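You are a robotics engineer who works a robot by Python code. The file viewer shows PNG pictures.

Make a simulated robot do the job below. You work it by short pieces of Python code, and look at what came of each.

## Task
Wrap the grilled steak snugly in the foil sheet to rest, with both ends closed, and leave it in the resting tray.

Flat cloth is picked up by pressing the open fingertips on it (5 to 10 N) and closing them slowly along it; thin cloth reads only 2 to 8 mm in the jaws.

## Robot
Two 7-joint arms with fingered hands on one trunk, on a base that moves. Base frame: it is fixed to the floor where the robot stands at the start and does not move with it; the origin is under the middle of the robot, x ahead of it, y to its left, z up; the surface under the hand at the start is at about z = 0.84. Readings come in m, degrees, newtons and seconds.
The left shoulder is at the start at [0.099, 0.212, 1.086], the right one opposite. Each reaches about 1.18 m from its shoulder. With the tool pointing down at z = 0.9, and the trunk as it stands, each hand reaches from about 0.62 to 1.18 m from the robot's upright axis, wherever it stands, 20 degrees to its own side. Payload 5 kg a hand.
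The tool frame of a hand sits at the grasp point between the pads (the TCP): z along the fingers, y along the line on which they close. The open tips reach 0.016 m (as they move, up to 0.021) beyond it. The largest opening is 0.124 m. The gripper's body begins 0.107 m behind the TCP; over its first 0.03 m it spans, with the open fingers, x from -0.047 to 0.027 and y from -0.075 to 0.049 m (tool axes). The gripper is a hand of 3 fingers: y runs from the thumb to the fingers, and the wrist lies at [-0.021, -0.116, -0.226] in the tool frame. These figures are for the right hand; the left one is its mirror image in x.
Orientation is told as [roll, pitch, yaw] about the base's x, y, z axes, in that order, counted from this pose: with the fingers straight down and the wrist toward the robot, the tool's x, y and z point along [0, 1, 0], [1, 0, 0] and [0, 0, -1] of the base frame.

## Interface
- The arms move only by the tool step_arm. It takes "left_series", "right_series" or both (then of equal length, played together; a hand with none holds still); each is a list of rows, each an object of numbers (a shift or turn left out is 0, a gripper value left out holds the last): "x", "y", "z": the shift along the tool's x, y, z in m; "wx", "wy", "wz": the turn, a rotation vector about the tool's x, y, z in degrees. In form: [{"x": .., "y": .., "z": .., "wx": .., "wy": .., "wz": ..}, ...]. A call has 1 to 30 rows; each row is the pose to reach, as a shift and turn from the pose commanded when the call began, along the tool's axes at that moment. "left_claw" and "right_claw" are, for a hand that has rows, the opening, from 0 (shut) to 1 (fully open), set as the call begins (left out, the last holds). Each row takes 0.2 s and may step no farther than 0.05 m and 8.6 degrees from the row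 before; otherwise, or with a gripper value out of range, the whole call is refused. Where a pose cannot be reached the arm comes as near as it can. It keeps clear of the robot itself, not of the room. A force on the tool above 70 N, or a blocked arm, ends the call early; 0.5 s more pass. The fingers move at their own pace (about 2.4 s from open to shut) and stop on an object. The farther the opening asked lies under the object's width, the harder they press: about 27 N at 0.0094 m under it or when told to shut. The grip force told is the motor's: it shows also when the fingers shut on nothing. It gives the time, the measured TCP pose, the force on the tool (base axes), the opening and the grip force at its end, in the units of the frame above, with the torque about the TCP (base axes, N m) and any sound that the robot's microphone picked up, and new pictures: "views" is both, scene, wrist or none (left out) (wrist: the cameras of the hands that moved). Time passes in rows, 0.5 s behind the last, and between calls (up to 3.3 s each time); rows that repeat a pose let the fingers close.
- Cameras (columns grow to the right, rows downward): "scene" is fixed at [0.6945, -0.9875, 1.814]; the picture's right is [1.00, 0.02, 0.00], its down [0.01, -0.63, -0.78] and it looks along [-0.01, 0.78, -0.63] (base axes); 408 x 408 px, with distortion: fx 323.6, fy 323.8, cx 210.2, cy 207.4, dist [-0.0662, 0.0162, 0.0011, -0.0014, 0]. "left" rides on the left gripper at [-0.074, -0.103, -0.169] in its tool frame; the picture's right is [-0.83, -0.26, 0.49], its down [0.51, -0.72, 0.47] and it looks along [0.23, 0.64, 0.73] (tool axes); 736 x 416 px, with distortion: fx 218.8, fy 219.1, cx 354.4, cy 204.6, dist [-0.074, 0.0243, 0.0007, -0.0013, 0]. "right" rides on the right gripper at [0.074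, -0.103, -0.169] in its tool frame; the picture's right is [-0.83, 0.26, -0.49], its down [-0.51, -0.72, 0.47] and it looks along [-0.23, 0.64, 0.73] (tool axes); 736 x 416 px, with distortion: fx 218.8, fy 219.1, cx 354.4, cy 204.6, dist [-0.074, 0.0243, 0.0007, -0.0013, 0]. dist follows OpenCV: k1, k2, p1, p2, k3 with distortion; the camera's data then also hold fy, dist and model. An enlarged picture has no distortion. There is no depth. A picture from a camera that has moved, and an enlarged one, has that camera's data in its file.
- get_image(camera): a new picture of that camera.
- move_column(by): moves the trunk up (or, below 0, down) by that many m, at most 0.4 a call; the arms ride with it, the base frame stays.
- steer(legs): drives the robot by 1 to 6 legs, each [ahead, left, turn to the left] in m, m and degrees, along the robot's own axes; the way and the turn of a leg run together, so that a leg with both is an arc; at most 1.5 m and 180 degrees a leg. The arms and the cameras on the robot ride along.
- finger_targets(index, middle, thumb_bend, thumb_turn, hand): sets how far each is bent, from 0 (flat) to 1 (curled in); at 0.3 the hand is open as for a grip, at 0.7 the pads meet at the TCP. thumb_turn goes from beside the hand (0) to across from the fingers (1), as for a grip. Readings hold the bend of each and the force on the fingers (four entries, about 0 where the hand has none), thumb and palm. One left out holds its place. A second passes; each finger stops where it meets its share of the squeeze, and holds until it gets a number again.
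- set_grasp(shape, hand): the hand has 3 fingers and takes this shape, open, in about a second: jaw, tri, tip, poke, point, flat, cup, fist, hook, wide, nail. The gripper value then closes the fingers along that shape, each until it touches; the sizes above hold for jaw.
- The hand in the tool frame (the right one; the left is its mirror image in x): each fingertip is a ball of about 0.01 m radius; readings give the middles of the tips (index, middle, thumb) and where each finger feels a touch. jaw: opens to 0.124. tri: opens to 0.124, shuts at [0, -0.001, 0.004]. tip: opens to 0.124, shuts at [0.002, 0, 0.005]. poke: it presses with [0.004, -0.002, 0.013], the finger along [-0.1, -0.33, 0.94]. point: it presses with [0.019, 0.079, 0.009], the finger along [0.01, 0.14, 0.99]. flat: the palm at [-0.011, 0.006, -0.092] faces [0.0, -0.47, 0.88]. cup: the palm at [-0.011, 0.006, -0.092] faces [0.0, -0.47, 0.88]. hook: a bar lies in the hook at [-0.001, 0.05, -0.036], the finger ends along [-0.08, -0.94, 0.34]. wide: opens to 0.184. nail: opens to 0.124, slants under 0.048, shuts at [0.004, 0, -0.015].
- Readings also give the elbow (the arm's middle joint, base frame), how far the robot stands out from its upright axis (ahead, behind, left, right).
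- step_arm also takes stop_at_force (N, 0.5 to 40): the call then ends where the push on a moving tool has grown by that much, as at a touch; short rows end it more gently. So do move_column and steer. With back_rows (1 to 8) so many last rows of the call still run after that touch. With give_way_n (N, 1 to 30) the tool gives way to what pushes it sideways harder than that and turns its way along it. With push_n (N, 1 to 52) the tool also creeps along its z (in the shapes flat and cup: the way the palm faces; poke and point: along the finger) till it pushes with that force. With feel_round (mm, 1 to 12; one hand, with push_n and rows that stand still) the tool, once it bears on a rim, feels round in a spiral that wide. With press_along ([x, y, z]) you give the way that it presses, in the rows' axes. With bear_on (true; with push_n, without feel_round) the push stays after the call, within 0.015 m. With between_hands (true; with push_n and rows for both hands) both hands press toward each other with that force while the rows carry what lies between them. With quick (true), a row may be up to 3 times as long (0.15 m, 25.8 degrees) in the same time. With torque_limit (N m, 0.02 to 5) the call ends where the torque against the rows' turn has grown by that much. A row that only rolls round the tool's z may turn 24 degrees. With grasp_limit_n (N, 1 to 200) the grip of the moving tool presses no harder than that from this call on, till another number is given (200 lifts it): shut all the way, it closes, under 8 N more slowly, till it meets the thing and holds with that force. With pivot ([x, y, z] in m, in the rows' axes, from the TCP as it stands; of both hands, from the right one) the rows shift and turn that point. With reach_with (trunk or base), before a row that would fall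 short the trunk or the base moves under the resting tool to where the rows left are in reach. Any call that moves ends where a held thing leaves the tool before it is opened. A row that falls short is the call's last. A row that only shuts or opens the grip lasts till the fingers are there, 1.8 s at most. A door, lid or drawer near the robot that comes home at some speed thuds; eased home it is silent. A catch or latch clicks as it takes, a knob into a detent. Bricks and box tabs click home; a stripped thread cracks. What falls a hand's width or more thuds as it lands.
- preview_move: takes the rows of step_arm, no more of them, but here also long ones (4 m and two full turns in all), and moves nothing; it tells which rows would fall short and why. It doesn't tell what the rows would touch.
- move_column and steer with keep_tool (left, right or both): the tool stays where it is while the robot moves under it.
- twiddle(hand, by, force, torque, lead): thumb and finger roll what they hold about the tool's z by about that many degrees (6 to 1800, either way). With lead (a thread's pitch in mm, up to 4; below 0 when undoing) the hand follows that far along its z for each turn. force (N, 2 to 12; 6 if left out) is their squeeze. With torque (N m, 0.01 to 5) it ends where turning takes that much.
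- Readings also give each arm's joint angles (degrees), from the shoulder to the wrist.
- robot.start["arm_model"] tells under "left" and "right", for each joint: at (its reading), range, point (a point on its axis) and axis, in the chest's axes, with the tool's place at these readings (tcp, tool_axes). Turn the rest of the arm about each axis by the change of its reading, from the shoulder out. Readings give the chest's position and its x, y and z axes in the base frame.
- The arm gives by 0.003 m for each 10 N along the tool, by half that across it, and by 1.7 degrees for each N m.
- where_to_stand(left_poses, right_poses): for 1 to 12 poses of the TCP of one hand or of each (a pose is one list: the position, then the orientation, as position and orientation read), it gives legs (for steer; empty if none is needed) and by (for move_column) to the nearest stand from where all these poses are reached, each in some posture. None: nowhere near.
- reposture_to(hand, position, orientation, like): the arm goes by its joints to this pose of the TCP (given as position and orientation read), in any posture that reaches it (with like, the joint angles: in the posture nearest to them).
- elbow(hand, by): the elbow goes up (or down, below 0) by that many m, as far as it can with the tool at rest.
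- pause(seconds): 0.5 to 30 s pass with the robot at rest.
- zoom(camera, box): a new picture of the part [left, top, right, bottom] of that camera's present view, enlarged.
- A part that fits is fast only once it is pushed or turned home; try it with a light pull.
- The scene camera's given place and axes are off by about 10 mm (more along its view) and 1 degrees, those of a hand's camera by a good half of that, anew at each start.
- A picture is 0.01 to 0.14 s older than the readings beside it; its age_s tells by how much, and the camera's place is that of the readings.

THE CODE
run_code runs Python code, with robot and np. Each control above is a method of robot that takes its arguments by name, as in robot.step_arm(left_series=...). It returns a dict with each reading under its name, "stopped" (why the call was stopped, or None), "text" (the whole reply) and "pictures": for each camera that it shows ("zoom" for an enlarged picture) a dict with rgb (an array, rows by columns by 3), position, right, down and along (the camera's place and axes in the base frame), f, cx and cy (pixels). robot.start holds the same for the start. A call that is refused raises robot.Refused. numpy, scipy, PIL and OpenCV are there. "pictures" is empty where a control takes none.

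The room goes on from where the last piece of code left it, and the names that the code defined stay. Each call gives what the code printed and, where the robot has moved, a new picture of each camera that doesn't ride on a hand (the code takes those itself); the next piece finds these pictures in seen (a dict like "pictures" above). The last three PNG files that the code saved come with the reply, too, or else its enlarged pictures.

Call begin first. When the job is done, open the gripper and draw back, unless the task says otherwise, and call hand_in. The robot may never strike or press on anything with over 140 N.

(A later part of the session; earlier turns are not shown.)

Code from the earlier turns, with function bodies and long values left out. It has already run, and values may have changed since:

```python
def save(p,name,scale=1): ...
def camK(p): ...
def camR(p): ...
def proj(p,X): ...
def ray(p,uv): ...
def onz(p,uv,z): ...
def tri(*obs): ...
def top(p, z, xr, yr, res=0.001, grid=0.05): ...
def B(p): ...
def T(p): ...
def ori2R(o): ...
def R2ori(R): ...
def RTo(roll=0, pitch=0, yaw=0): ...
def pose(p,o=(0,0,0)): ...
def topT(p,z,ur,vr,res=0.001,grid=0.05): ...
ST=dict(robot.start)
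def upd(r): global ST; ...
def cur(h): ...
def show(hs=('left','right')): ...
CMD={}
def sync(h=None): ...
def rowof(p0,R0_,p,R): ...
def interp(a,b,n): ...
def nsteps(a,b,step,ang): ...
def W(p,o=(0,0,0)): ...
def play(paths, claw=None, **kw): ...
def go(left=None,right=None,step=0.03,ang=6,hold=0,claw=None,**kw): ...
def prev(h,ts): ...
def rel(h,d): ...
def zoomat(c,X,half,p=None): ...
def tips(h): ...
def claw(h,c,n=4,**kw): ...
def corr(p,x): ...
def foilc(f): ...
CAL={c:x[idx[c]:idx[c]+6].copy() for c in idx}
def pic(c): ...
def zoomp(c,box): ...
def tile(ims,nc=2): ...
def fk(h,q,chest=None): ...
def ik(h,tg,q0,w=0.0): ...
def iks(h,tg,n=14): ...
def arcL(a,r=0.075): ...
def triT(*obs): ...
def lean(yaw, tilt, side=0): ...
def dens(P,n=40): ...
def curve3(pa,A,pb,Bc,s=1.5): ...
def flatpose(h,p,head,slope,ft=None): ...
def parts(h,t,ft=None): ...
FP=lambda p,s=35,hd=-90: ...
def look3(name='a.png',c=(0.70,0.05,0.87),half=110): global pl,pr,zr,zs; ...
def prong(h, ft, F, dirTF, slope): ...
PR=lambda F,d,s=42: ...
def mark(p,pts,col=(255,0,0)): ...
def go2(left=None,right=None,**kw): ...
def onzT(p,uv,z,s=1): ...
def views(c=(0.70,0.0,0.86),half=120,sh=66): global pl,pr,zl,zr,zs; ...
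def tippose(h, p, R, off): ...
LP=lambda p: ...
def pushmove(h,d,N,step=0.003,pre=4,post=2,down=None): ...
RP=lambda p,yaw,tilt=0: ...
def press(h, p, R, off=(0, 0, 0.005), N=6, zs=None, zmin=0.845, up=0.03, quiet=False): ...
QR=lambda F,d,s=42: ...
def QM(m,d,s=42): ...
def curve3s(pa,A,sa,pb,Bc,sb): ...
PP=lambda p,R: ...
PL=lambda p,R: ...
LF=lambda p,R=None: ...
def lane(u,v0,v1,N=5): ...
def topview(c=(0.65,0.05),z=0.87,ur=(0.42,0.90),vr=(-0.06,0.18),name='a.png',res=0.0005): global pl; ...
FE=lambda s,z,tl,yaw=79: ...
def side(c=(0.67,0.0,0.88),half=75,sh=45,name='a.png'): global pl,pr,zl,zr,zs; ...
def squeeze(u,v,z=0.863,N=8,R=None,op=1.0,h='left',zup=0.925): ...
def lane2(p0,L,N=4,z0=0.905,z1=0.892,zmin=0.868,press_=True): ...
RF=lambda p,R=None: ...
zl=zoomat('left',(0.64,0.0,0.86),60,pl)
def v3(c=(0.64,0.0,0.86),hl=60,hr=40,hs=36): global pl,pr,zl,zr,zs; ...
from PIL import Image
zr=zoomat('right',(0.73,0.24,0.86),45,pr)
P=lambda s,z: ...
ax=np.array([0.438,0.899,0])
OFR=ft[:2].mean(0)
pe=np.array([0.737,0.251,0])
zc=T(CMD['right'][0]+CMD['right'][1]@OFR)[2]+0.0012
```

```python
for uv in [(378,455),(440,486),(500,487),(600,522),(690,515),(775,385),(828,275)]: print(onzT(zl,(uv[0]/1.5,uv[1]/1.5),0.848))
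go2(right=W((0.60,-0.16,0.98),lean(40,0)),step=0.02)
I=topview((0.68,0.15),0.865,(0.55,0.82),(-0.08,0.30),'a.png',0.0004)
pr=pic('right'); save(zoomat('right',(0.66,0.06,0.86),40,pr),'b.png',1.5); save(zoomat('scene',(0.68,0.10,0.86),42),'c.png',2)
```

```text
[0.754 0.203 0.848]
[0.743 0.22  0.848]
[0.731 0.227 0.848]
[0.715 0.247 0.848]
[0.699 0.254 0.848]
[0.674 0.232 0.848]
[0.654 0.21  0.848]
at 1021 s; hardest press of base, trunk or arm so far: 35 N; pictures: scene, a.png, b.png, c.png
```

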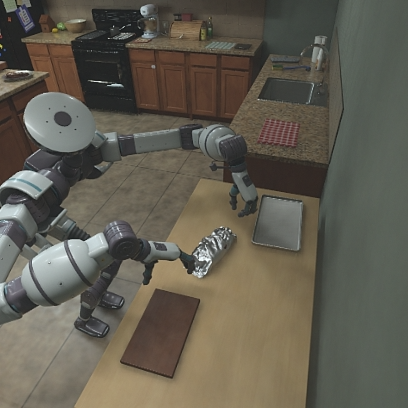

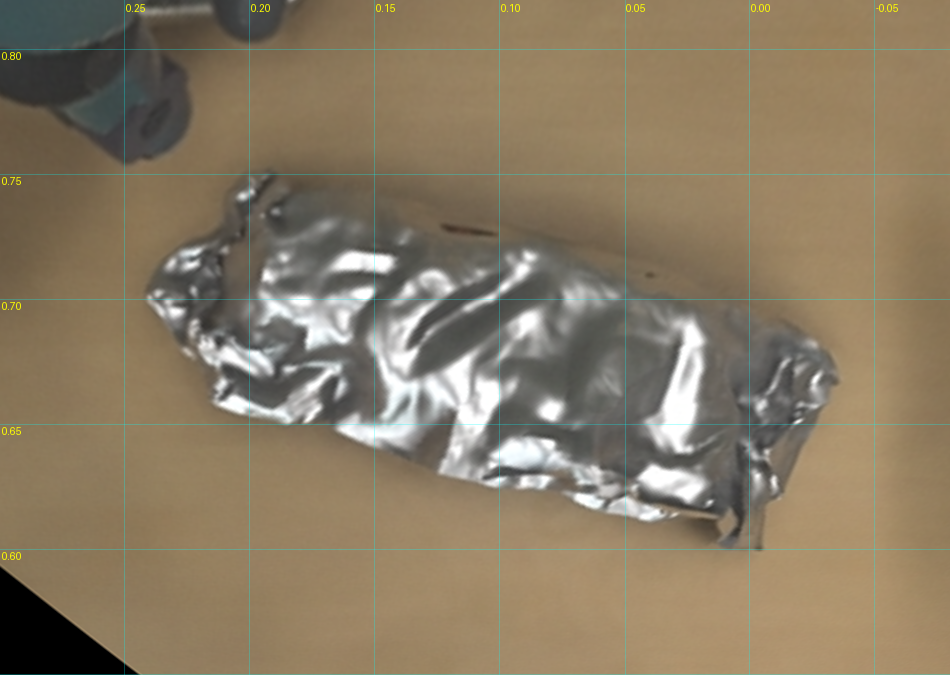

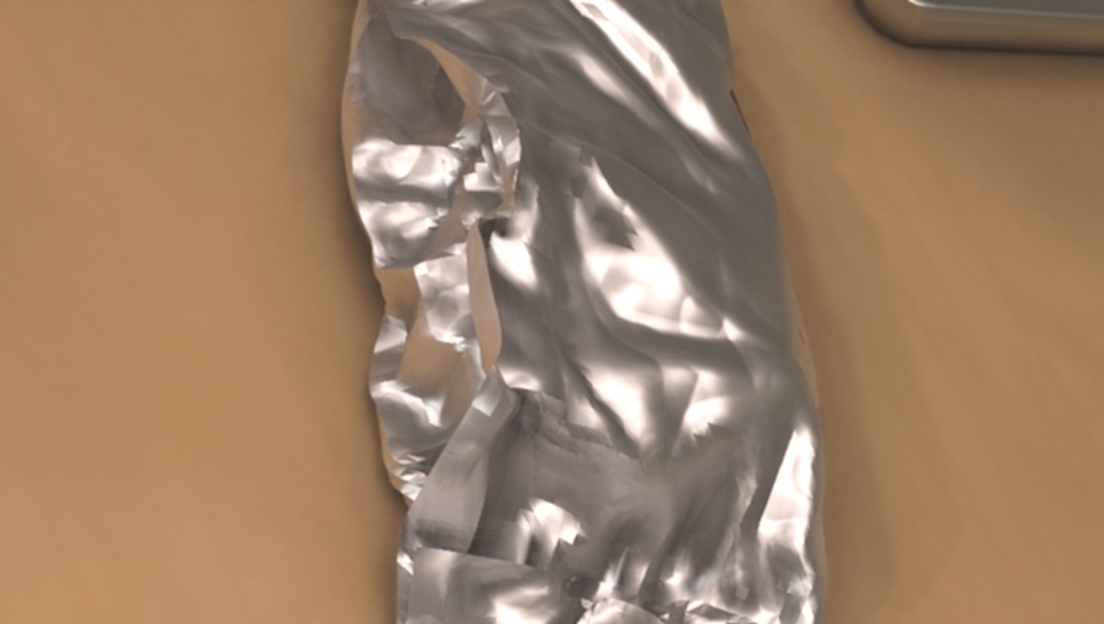

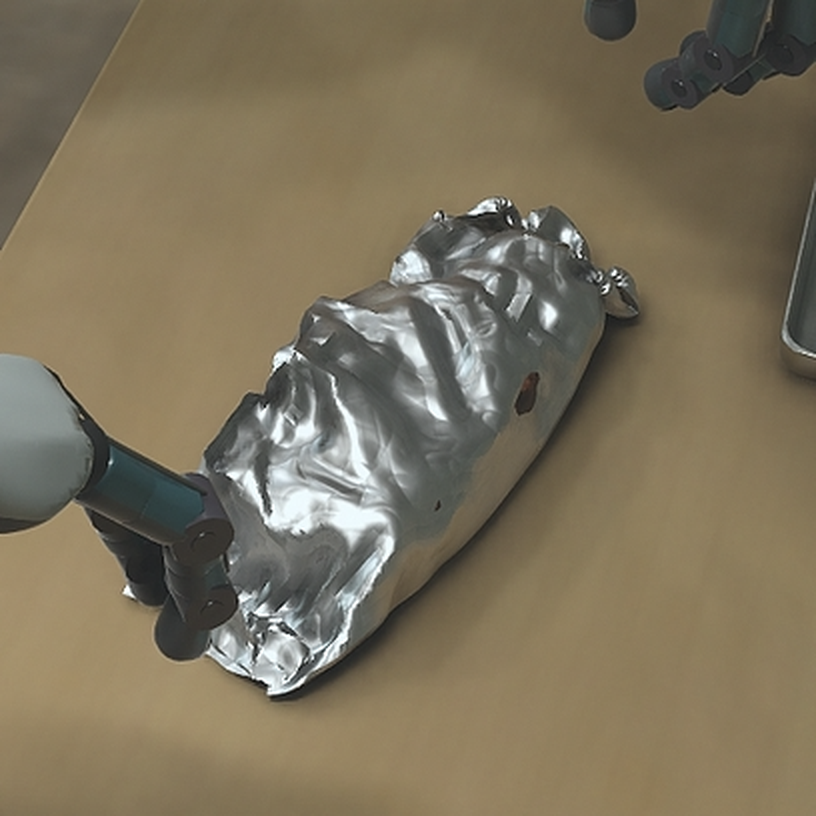

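```python
go2(left=[W((0.70,0.32,0.98),lean(-25,0)),W((0.64,0.44,0.93),lean(-25,10))],step=0.02)
Rr=lean(84,-18); ax=np.array([0.105,0.995,0]); pe=np.array([0.701,0.252,0])
print(prev('right',[W((0.64,0.05,0.98),lean(60,0)),RF(pe+0.028*ax+[0,0,0.95]),RF(pe+0.028*ax+[0,0,0.852])]))
go2(right=[W((0.64,0.05,0.98),lean(60,0)),RF(pe+0.028*ax+[0,0,0.95]),RF(pe+0.028*ax+[0,0,0.88])],step=0.015)
go2(right=[RF(pe+0.028*ax+[0,0,0.842])],step=0.003,stop_at_force=2.5)
zc=T(CMD['right'][0]+CMD['right'][1]@OFR)[2]+0.0008; print(zc,tips('right'))
go2(right=[RF(pe+0.028*ax+[0,0,zc]),RF(pe-0.02*ax+[0,0,zc])],step=0.003,stop_at_force=3)
print(tips('right')); show('right')
A=zoomat('left',(0.70,0.22,0.86),40); 
go2(right=[RF(pe-0.01*ax+[0,0,zc+0.002]),RF(pe+0.012*ax+[0,0,zc+0.006]),RF(pe+0.012*ax+[0,0,0.94])],step=0.008)
go2(right=W((0.62,0.03,0.97),lean(40,0)),step=0.02)
go2(left=[W((0.78,0.35,0.94),lean(-75,0))],step=0.02)
v3((0.70,0.19,0.86),45,40,30)
```

```text
every row is in reach
right fingertips at the last pose, as now bent (base frame): [[0.741, 0.09, 0.853], [0.764, 0.081, 0.851], [0.7, -0.039, 0.899]]
stopped: stopped in row 12 (right hand): the force on the tool changed by as much as was asked; the commanded pose now lies on the row's line, as far along as the tool got
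0.8528966165285192 [[0.6906 0.2817 0.8541]
 [0.715  0.2798 0.8505]
 [0.6871 0.1464 0.8995]]
[[0.6883 0.2343 0.8558]
 [0.7128 0.2323 0.8522]
 [0.6836 0.0989 0.9005]]
right T [0.6903 0.1671 0.8794] ori [-0.2 17.9 83.6] F [-0.1  2.2  0.3] gap 0.1211 gf 0.1 ff [0.0, 0.1, 0.0, 0.1, 0.1, 0.0] q [128.4, 25.0, -87.9, 87.3, 98.4, -75.3, -21.2]
at 1052 s; hardest press of base, trunk or arm so far: 35 N; pictures: scene, a.png, b.png, c.png
```

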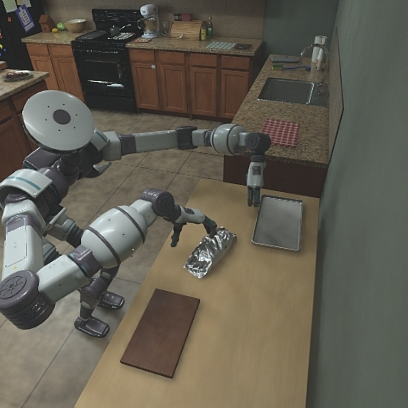

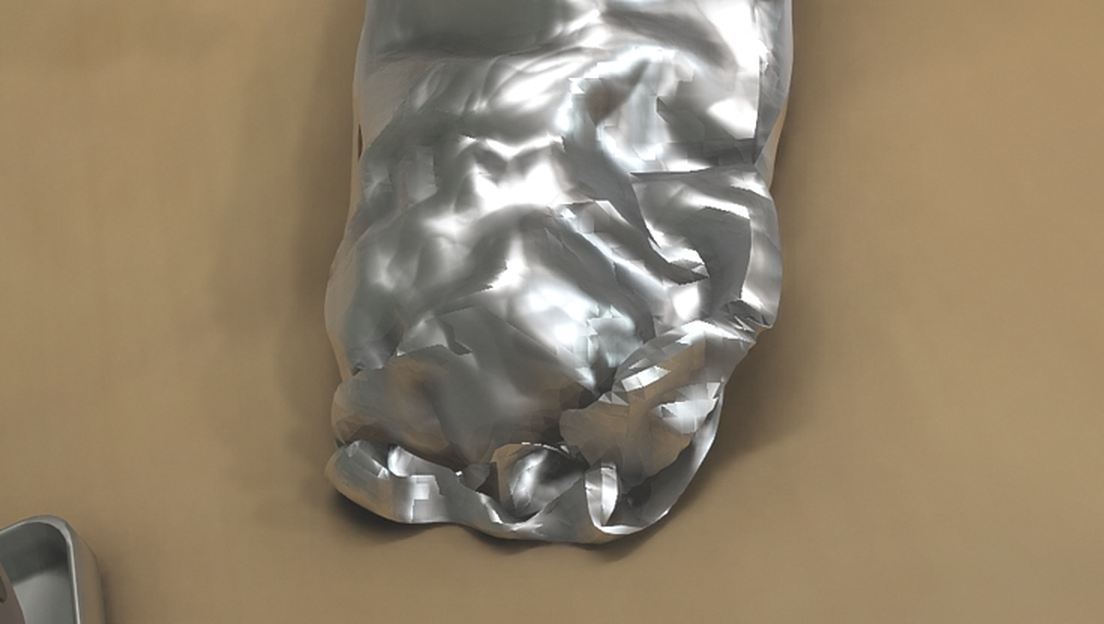

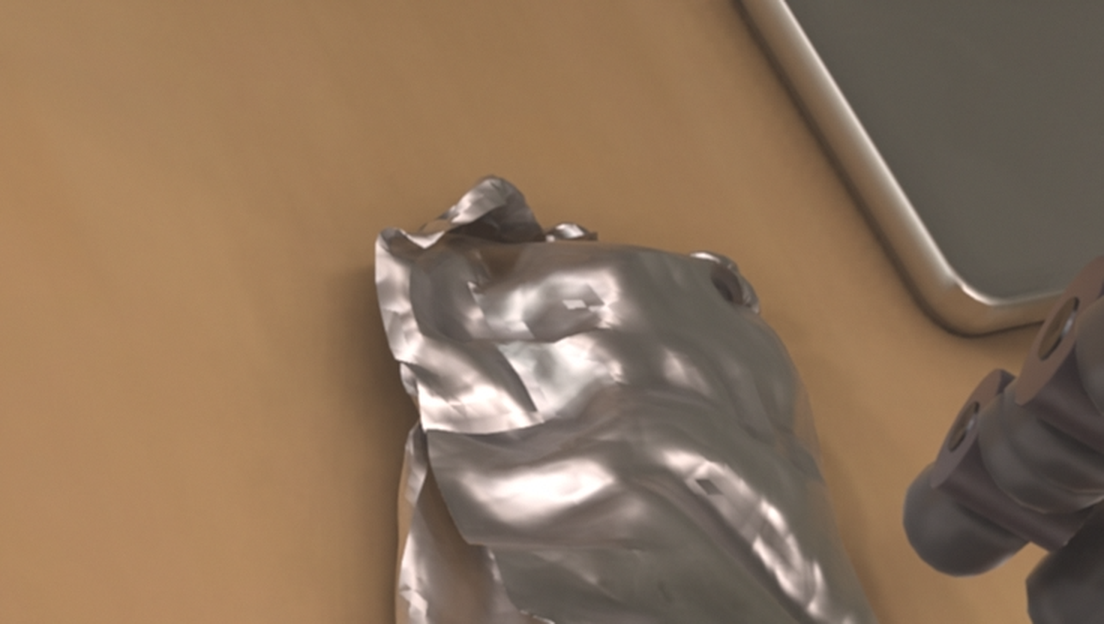

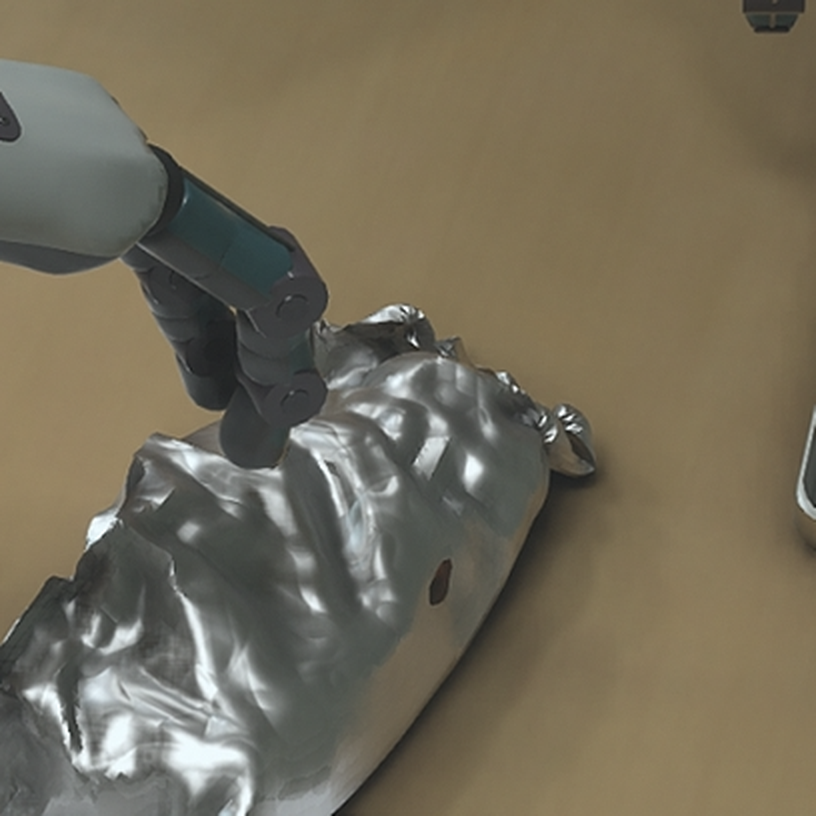

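```python
go2(left=[W((0.68,0.32,0.96),lean(-40,0)),W((0.60,0.25,0.91),lean(-20,12))],right=[W((0.58,-0.04,0.97),lean(20,0)),W((0.55,-0.07,0.92),lean(5,8))],step=0.02)
claw('right',0.2,6)
show()
v3((0.65,0.07,0.87),60,60,40)
```

```text
left T [0.6011 0.2511 0.908 ] ori [ -0.  -12.1 -19.9] F [-0.5 -0.4 -0.6] gap 0.0168 gf 0.1 ff [0.0, 0.0, 0.1, 0.0, 0.1, 0.0] q [110.8, 58.1, -70.1, 132.0, 49.5, -70.0, 55.2]
right T [ 0.5498 -0.0697  0.9201] ori [ 0.2 -8.   5. ] F [-0.6  0.3 -0.5] gap 0.0245 gf 0.0 ff [0.0, 0.1, 0.1, 0.0, 0.1, 0.0] q [130.4, 67.7, -88.2, 139.9, 53.1, -76.5, 72.6]
at 1060 s; hardest press of base, trunk or arm so far: 35 N; pictures: scene, a.png, b.png, c.png
```

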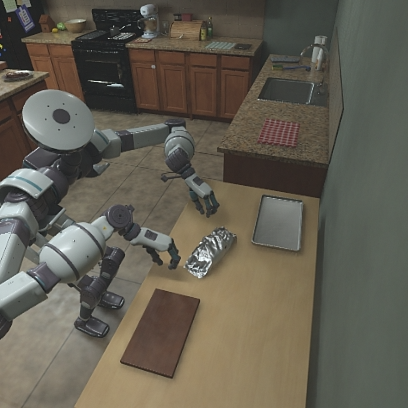

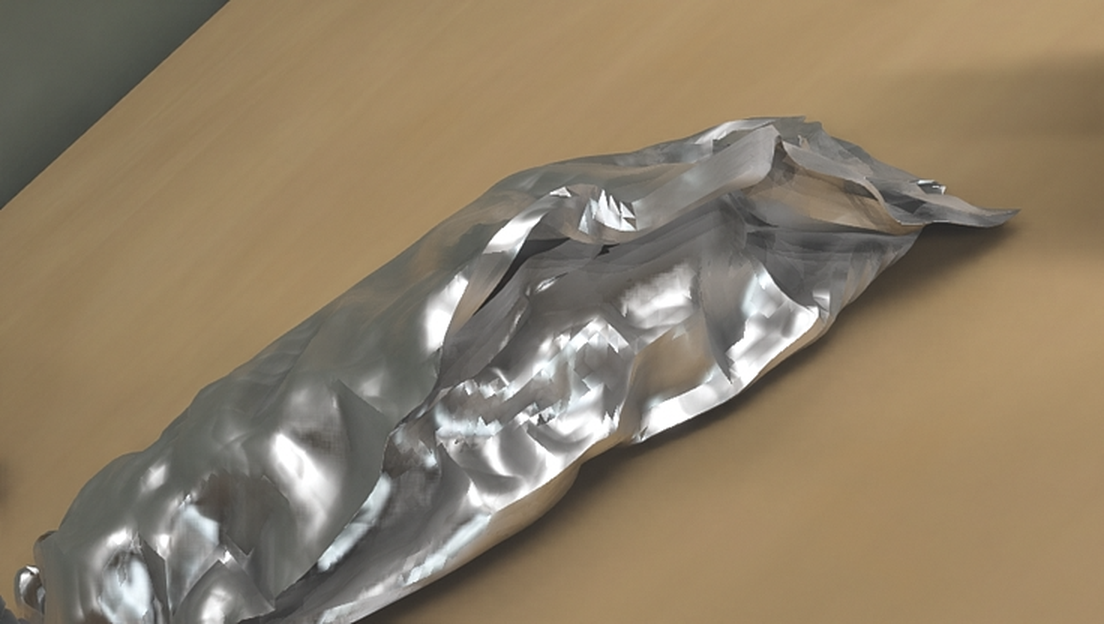

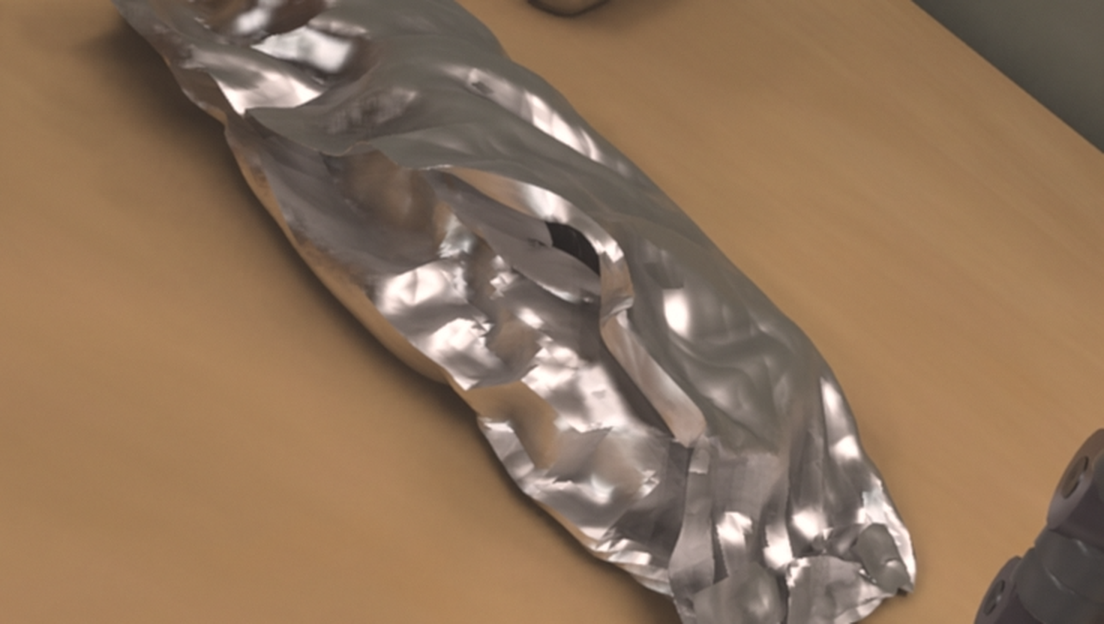

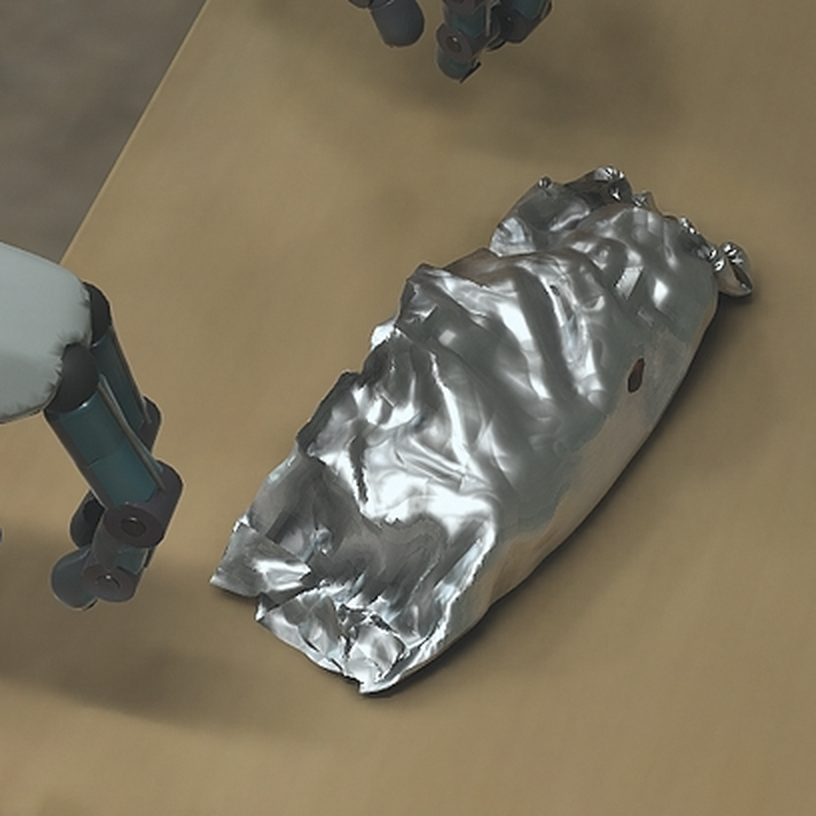

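```python
for a_,b_ in [((440,385),(435,167)),((565,190),(615,245)),((637,228),(605,315)),((778,138),(705,437)),((530,242),(575,235)),((385,435),(375,147)),((275,608),(247,110)),((640,442),(480,420)),((830,320),(590,548)),((580,465),(440,378)),((1018,210),(690,640))]:
    print(triT((zl,a_,1.5),(zr,b_,1.5)))
```

```text
(array([0.6383, 0.1108, 0.8927]), [0.0037, 0.0037])
(array([0.6366, 0.0642, 0.9085]), [0.0019, 0.0019])
(array([0.6276, 0.0577, 0.8949]), [0.0031, 0.0031])
(array([0.6197, 0.022 , 0.8901]), [0.0013, 0.0013])
(array([0.6392, 0.0746, 0.9021]), [0.0018, 0.0018])
(array([0.641 , 0.1264, 0.8878]), [0.0014, 0.0014])
(array([0.6526, 0.1679, 0.8622]), [0.0025, 0.0025])
(array([0.6237, 0.0756, 0.8446]), [0.0021, 0.0021])
(array([0.606 , 0.0317, 0.8485]), [0.0009, 0.0009])
(array([0.6277, 0.0898, 0.8473]), [0.0008, 0.0008])
(array([ 0.5898, -0.0026,  0.8557]), [0.0033, 0.0033])
at 1060 s; hardest press of base, trunk or arm so far: 35 N; pictures: none, as the robot has not moved
```

```python
Rl=lean(-17,-8); nn=np.array([-0.956,0.292,0])
go2(left=W((0.62,0.16,0.98),Rl),right=W((0.58,-0.14,0.92),lean(25,8)),step=0.02)
claw('left',0.6,6); ft=np.array(ST['left_fingertips']); OFL=ft[:2].mean(0)
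p0=np.array([0.655,0.062,0]); P=lambda s,z: LF(p0+nn*s+[0,0,z])
print(parts('left',P(0,0.89)),parts('right',CMD['right']))
go2(left=[P(0,0.945),P(0,0.925)],step=0.012,hold=1)
go2(left=[P(0.008,0.90)],step=0.004,stop_at_force=3)
A=zoomat('right',(0.65,0.06,0.87),40); A2=zoomat('left',(0.65,0.05,0.87),75)
go2(left=[P(0.008,0.872)],step=0.003,stop_at_force=4)
print(np.round(tips('left'),3).tolist(),ST['left_finger forces'])
B1=zoomat('right',(0.65,0.06,0.87),40); B2=zoomat('left',(0.65,0.05,0.87),75)
go2(left=rel('left',(0,0,0.06)),step=0.01)
tile([A,A2,B1,B2]).save('a.png')
tile([zoomat('right',(0.65,0.06,0.87),40),zoomat('left',(0.65,0.05,0.87),75)]).save('b.png')
save(zoomat('scene',(0.66,0.08,0.87),40),'c.png',2)
```

```text
{'i': array([0.651, 0.051, 0.89 ]), 'm': array([0.659, 0.073, 0.89 ]), 'th': array([0.566, 0.085, 0.903]), 'wrist': array([0.537, 0.117, 1.141]), 'cam': array([0.514, 0.024, 1.083])} {'i': array([ 0.596, -0.123,  0.918]), 'm': array([ 0.606, -0.144,  0.919]), 'th': array([ 0.56 , -0.149,  0.913]), 'wrist': array([ 0.456, -0.221,  1.128]), 'cam': array([ 0.435, -0.126,  1.073])}
stopped: stopped in row 7 (left hand): the force on the tool changed by as much as was asked; the commanded pose now lies on the row's line, as far along as the tool got
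[[0.646, 0.054, 0.885], [0.654, 0.076, 0.885], [0.559, 0.089, 0.899]] [0.0, 0.0, 0.1, 0.0, 0.1, 0.0]
at 1073 s; hardest press of base, trunk or arm so far: 35 N; pictures: scene, a.png, b.png, c.png
```

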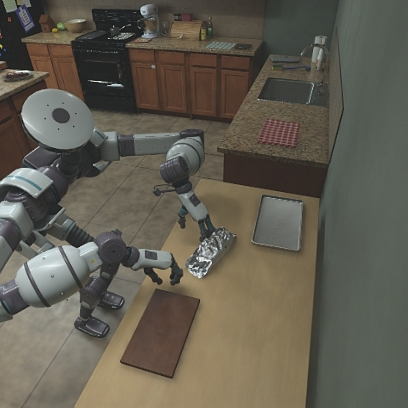

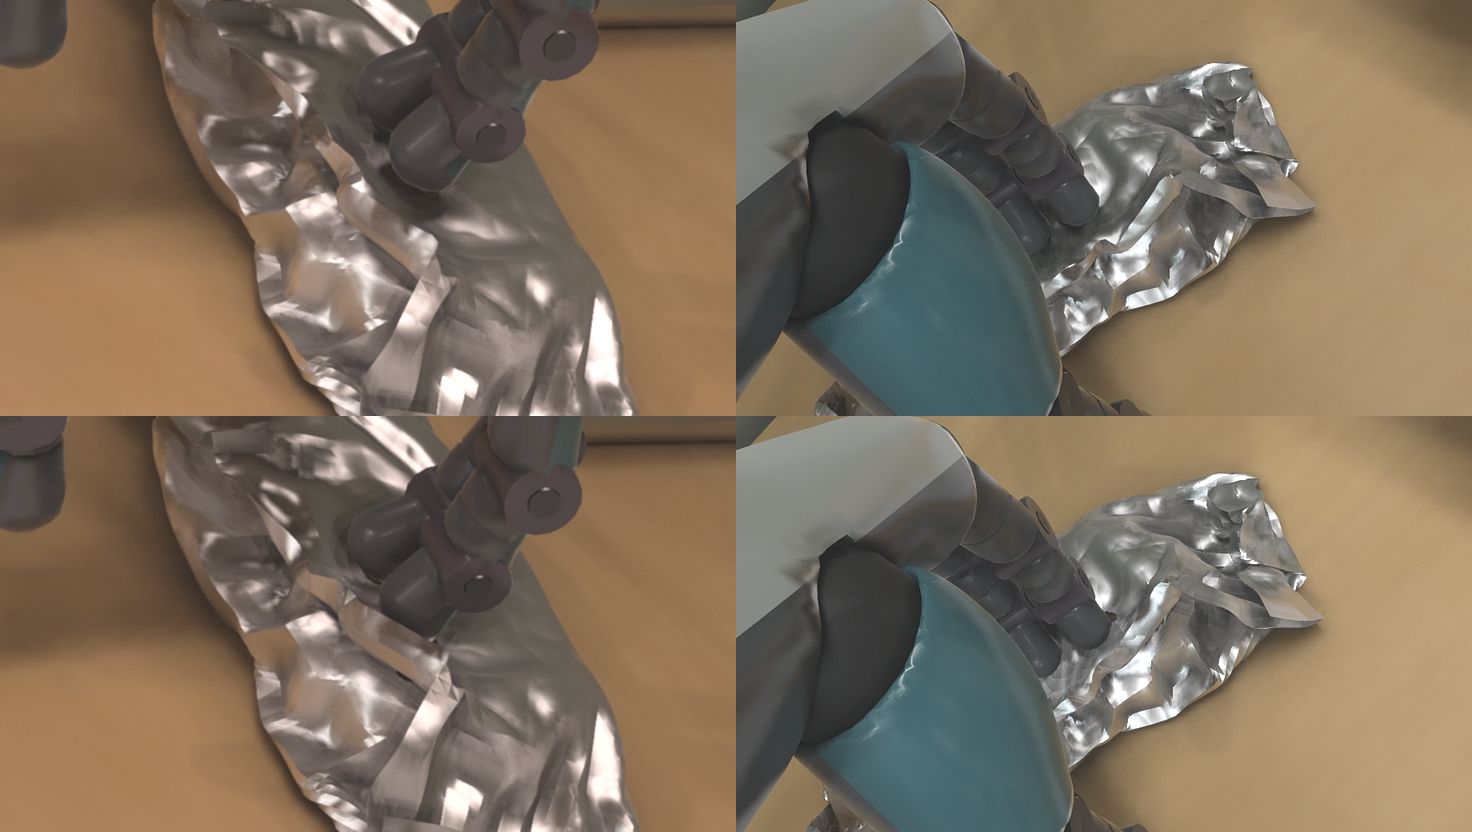

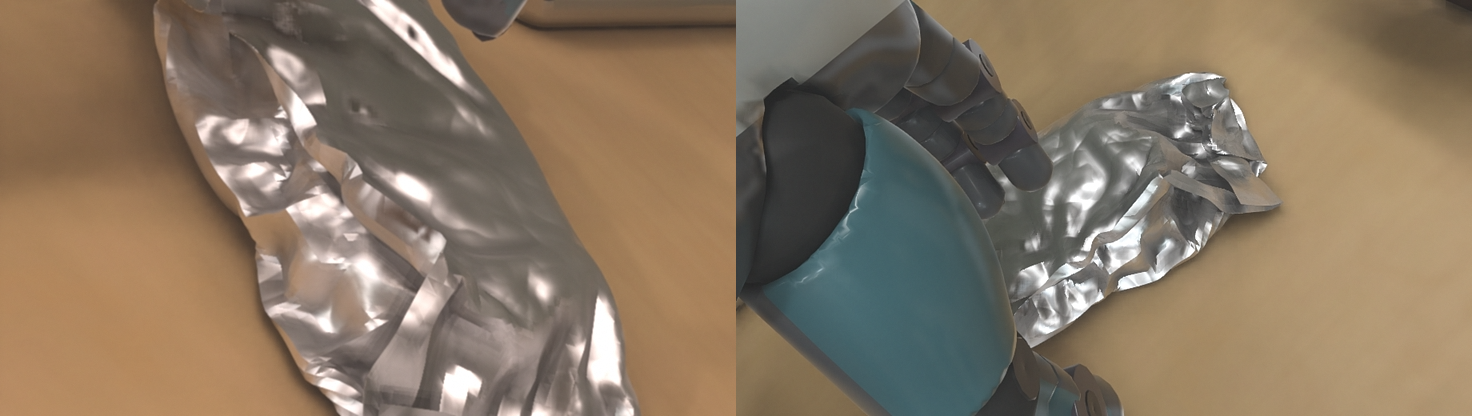

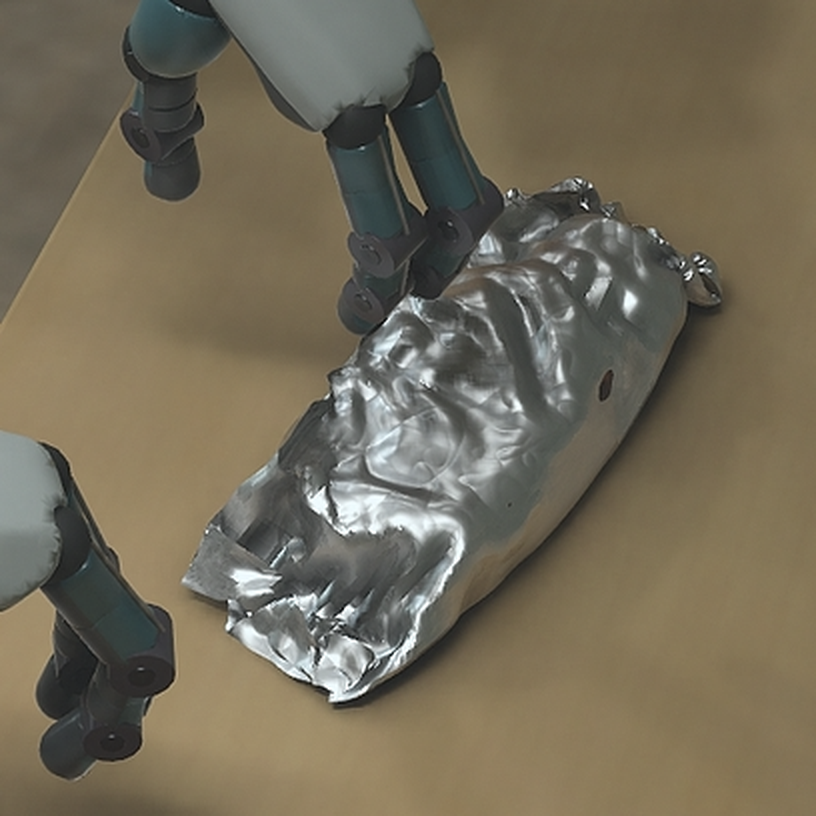

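```python
def lane3(p0,L=0.03,z0=0.897,z1=0.888,z2=0.872,dl=0.006):
    p0=np.array([p0[0],p0[1],0]); P=lambda s,z: LF(p0+nn*s+[0,0,z])
    go2(left=[P(0,0.93),P(0,z0+0.008)],step=0.015,hold=1)
    dz=cur('left')[0][2]-CMD['left'][0][2]
    go2(left=[P(0.004,z0-dz),P(L,z1-dz)],step=0.004,stop_at_force=3)
    s=np.round(tips('left')[:2],3).tolist()
    go2(left=[P(L+dl,z2-dz)],step=0.003,stop_at_force=3)
    print(round(dz,4),s,np.round(tips('left')[:2],3).tolist(),ST['left_finger forces'])
    go2(left=[rel('left',nn*0.006+[0,0,0.01]),rel('left',nn*0.006+[0,0,0.05])],step=0.012)
lane3((0.650,0.032),L=0.028)
A=zoomat('right',(0.65,0.06,0.87),40); A2=zoomat('left',(0.65,0.05,0.87),75)
lane3((0.660,0.070),L=0.028)
B1=zoomat('right',(0.65,0.06,0.87),40); B2=zoomat('left',(0.65,0.05,0.87),75)
tile([A,A2,B1,B2]).save('a.png')
save(zoomat('scene',(0.66,0.08,0.87),40),'c.png',2)
```

```text
stopped: stopped in row 6 (left hand): the force on the tool changed by as much as was asked; the commanded pose now lies on the row's line, as far along as the tool got
0.0003 [[0.621, 0.031, 0.887], [0.628, 0.053, 0.888]] [[0.617, 0.032, 0.875], [0.622, 0.055, 0.876]] [0.1, 0.2, 0.0, 0.1, 0.0, 0.0]
-0.0005 [[0.63, 0.067, 0.889], [0.637, 0.09, 0.89]] [[0.624, 0.068, 0.873], [0.631, 0.091, 0.874]] [0.0, 0.0, 0.1, 0.0, 0.0, 0.1]
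at 1090 s; hardest press of base, trunk or arm so far: 35 N; pictures: scene, a.png, c.png
```

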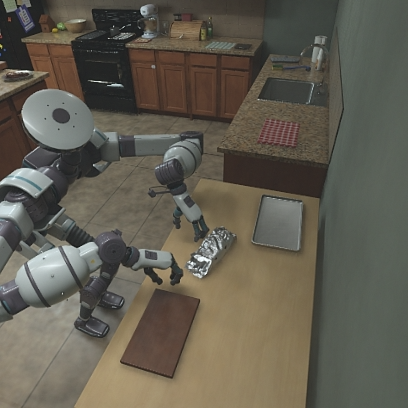

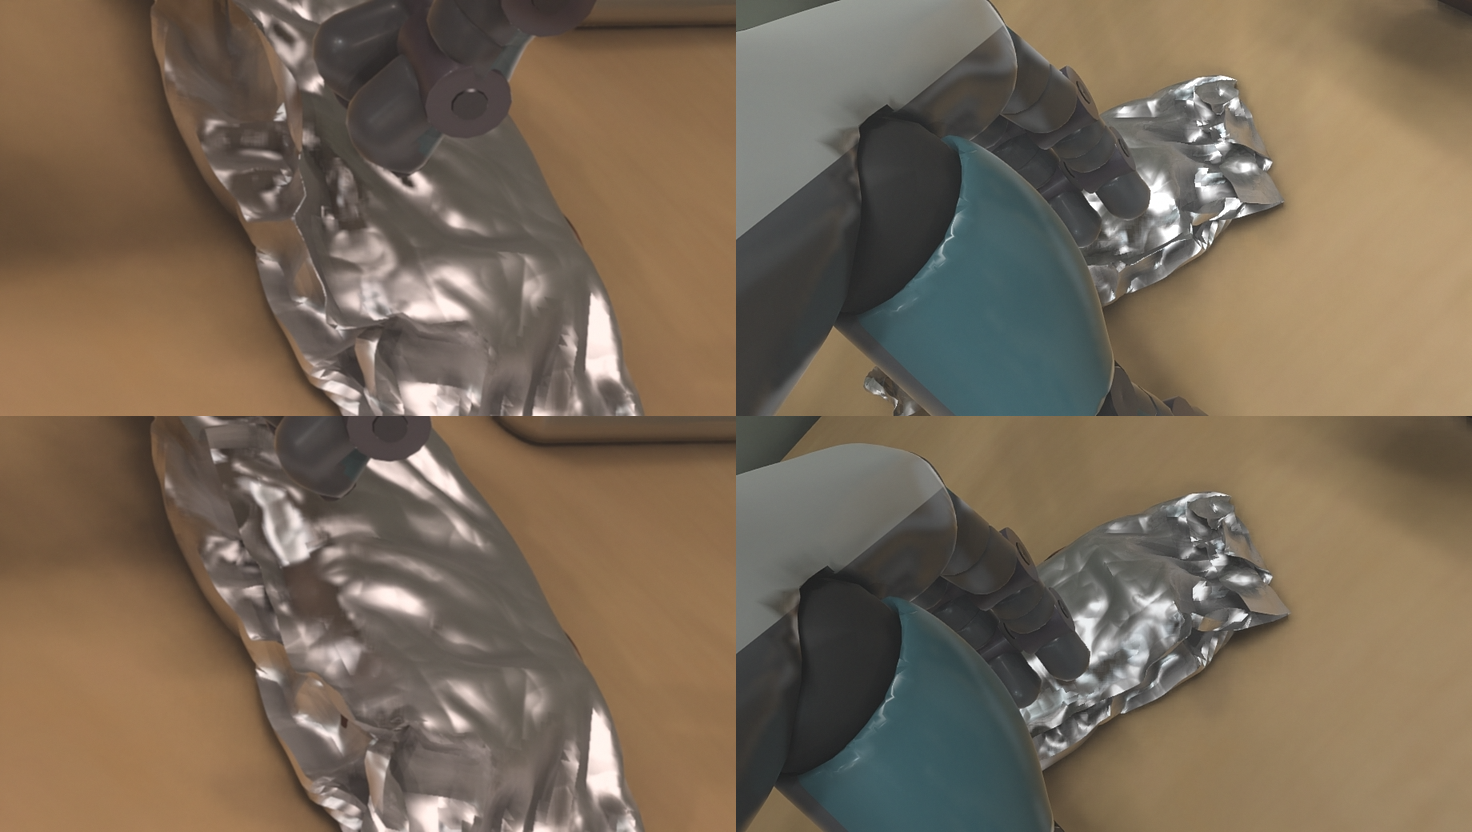

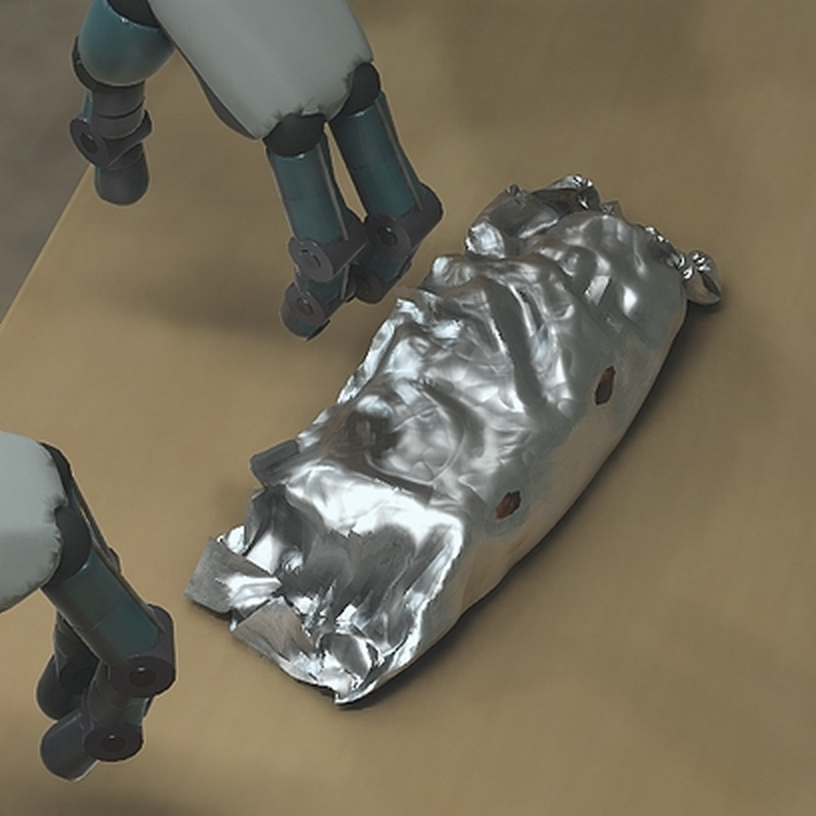

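```python
go2(left=[W((0.61,0.18,0.96),lean(-20,0)),W((0.60,0.25,0.91),lean(-20,12))],right=[W((0.56,-0.10,0.93),lean(15,8)),W((0.55,-0.07,0.92),lean(5,8))],step=0.02)
claw('left',0.2,6)
v3((0.65,0.07,0.87),60,60,40)
```

```text
at 1097 s; hardest press of base, trunk or arm so far: 35 N; pictures: scene, a.png, b.png, c.png
```

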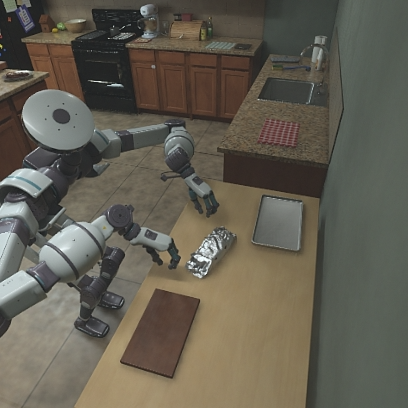

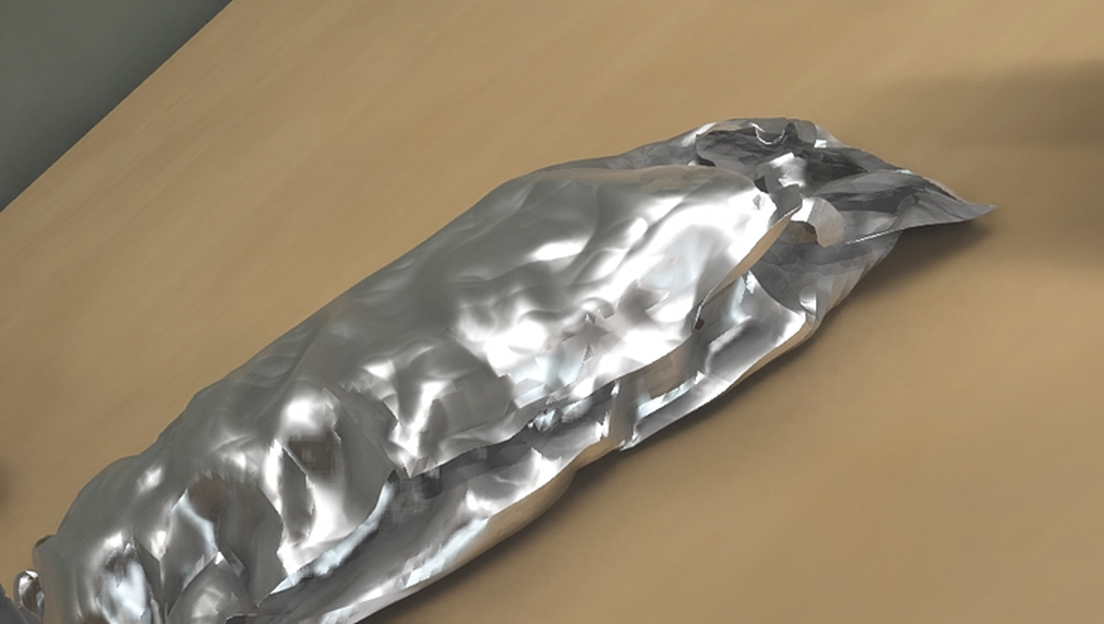

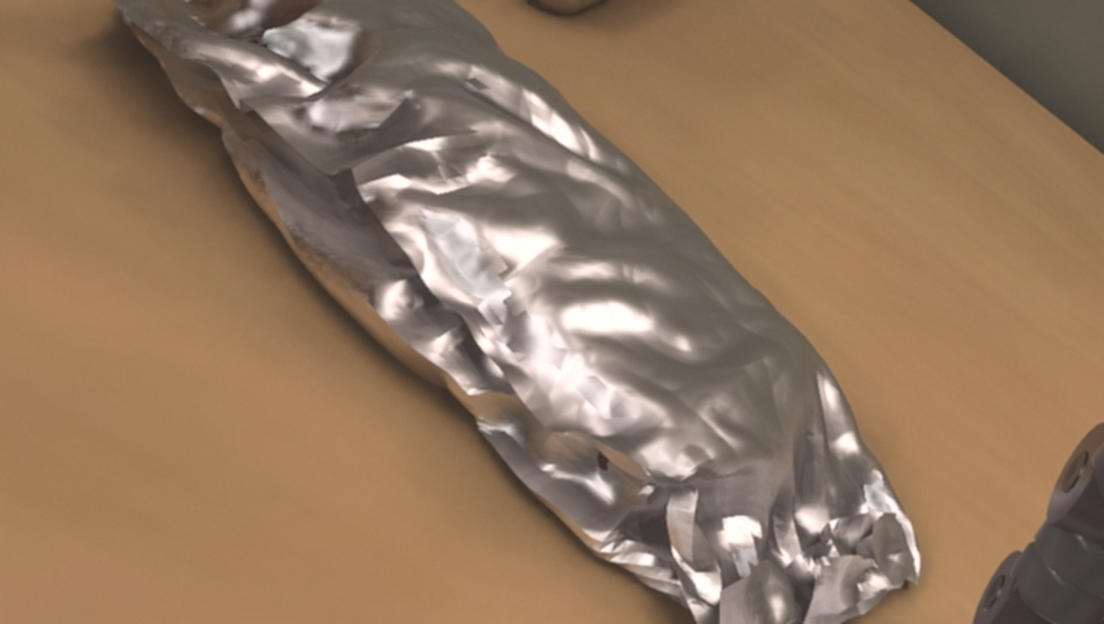

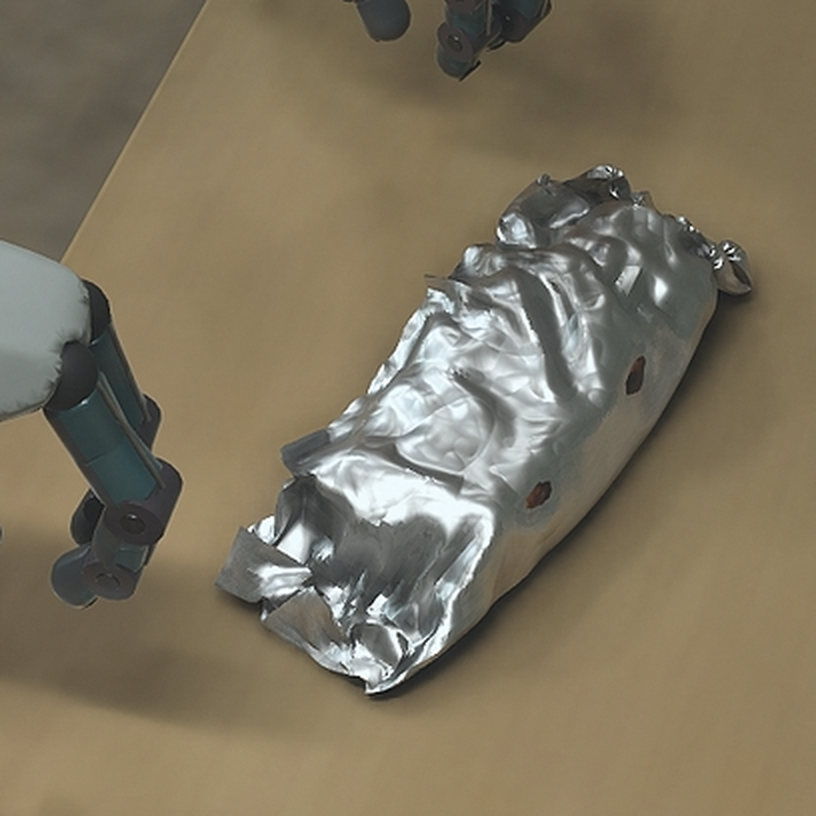

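```python
go2(right=[W((0.56,-0.07,1.0),lean(15,0)),W((0.62,0.0,1.03),lean(15,0))],left=[W((0.60,0.27,0.97),lean(-20,0)),W((0.62,0.30,1.0),lean(-20,0))],step=0.02)
s0=corr(robot.start['pictures']['scene'],CAL['scene']); s1=pic('scene')
I0=topT(s0,0.856,(0.45,0.80),(-0.52,-0.08),0.0008); I1=topT(s1,0.856,(0.45,0.80),(-0.52,-0.08),0.0008)
J=Image.new('RGB',(I0.width*2,I0.height)); J.paste(I0,(0,0)); J.paste(I1,(I0.width,0)); J.save('a.png')
I0=topT(s0,0.86,(0.75,1.10),(0.12,0.60),0.0008); I1=topT(s1,0.86,(0.75,1.10),(0.12,0.60),0.0008)
J=Image.new('RGB',(I0.width*2,I0.height)); J.paste(I0,(0,0)); J.paste(I1,(I0.width,0)); J.save('b.png')
save(s0,'c.png',2)
```

```text
at 1101 s; hardest press of base, trunk or arm so far: 35 N; pictures: scene, a.png, b.png, c.png
```

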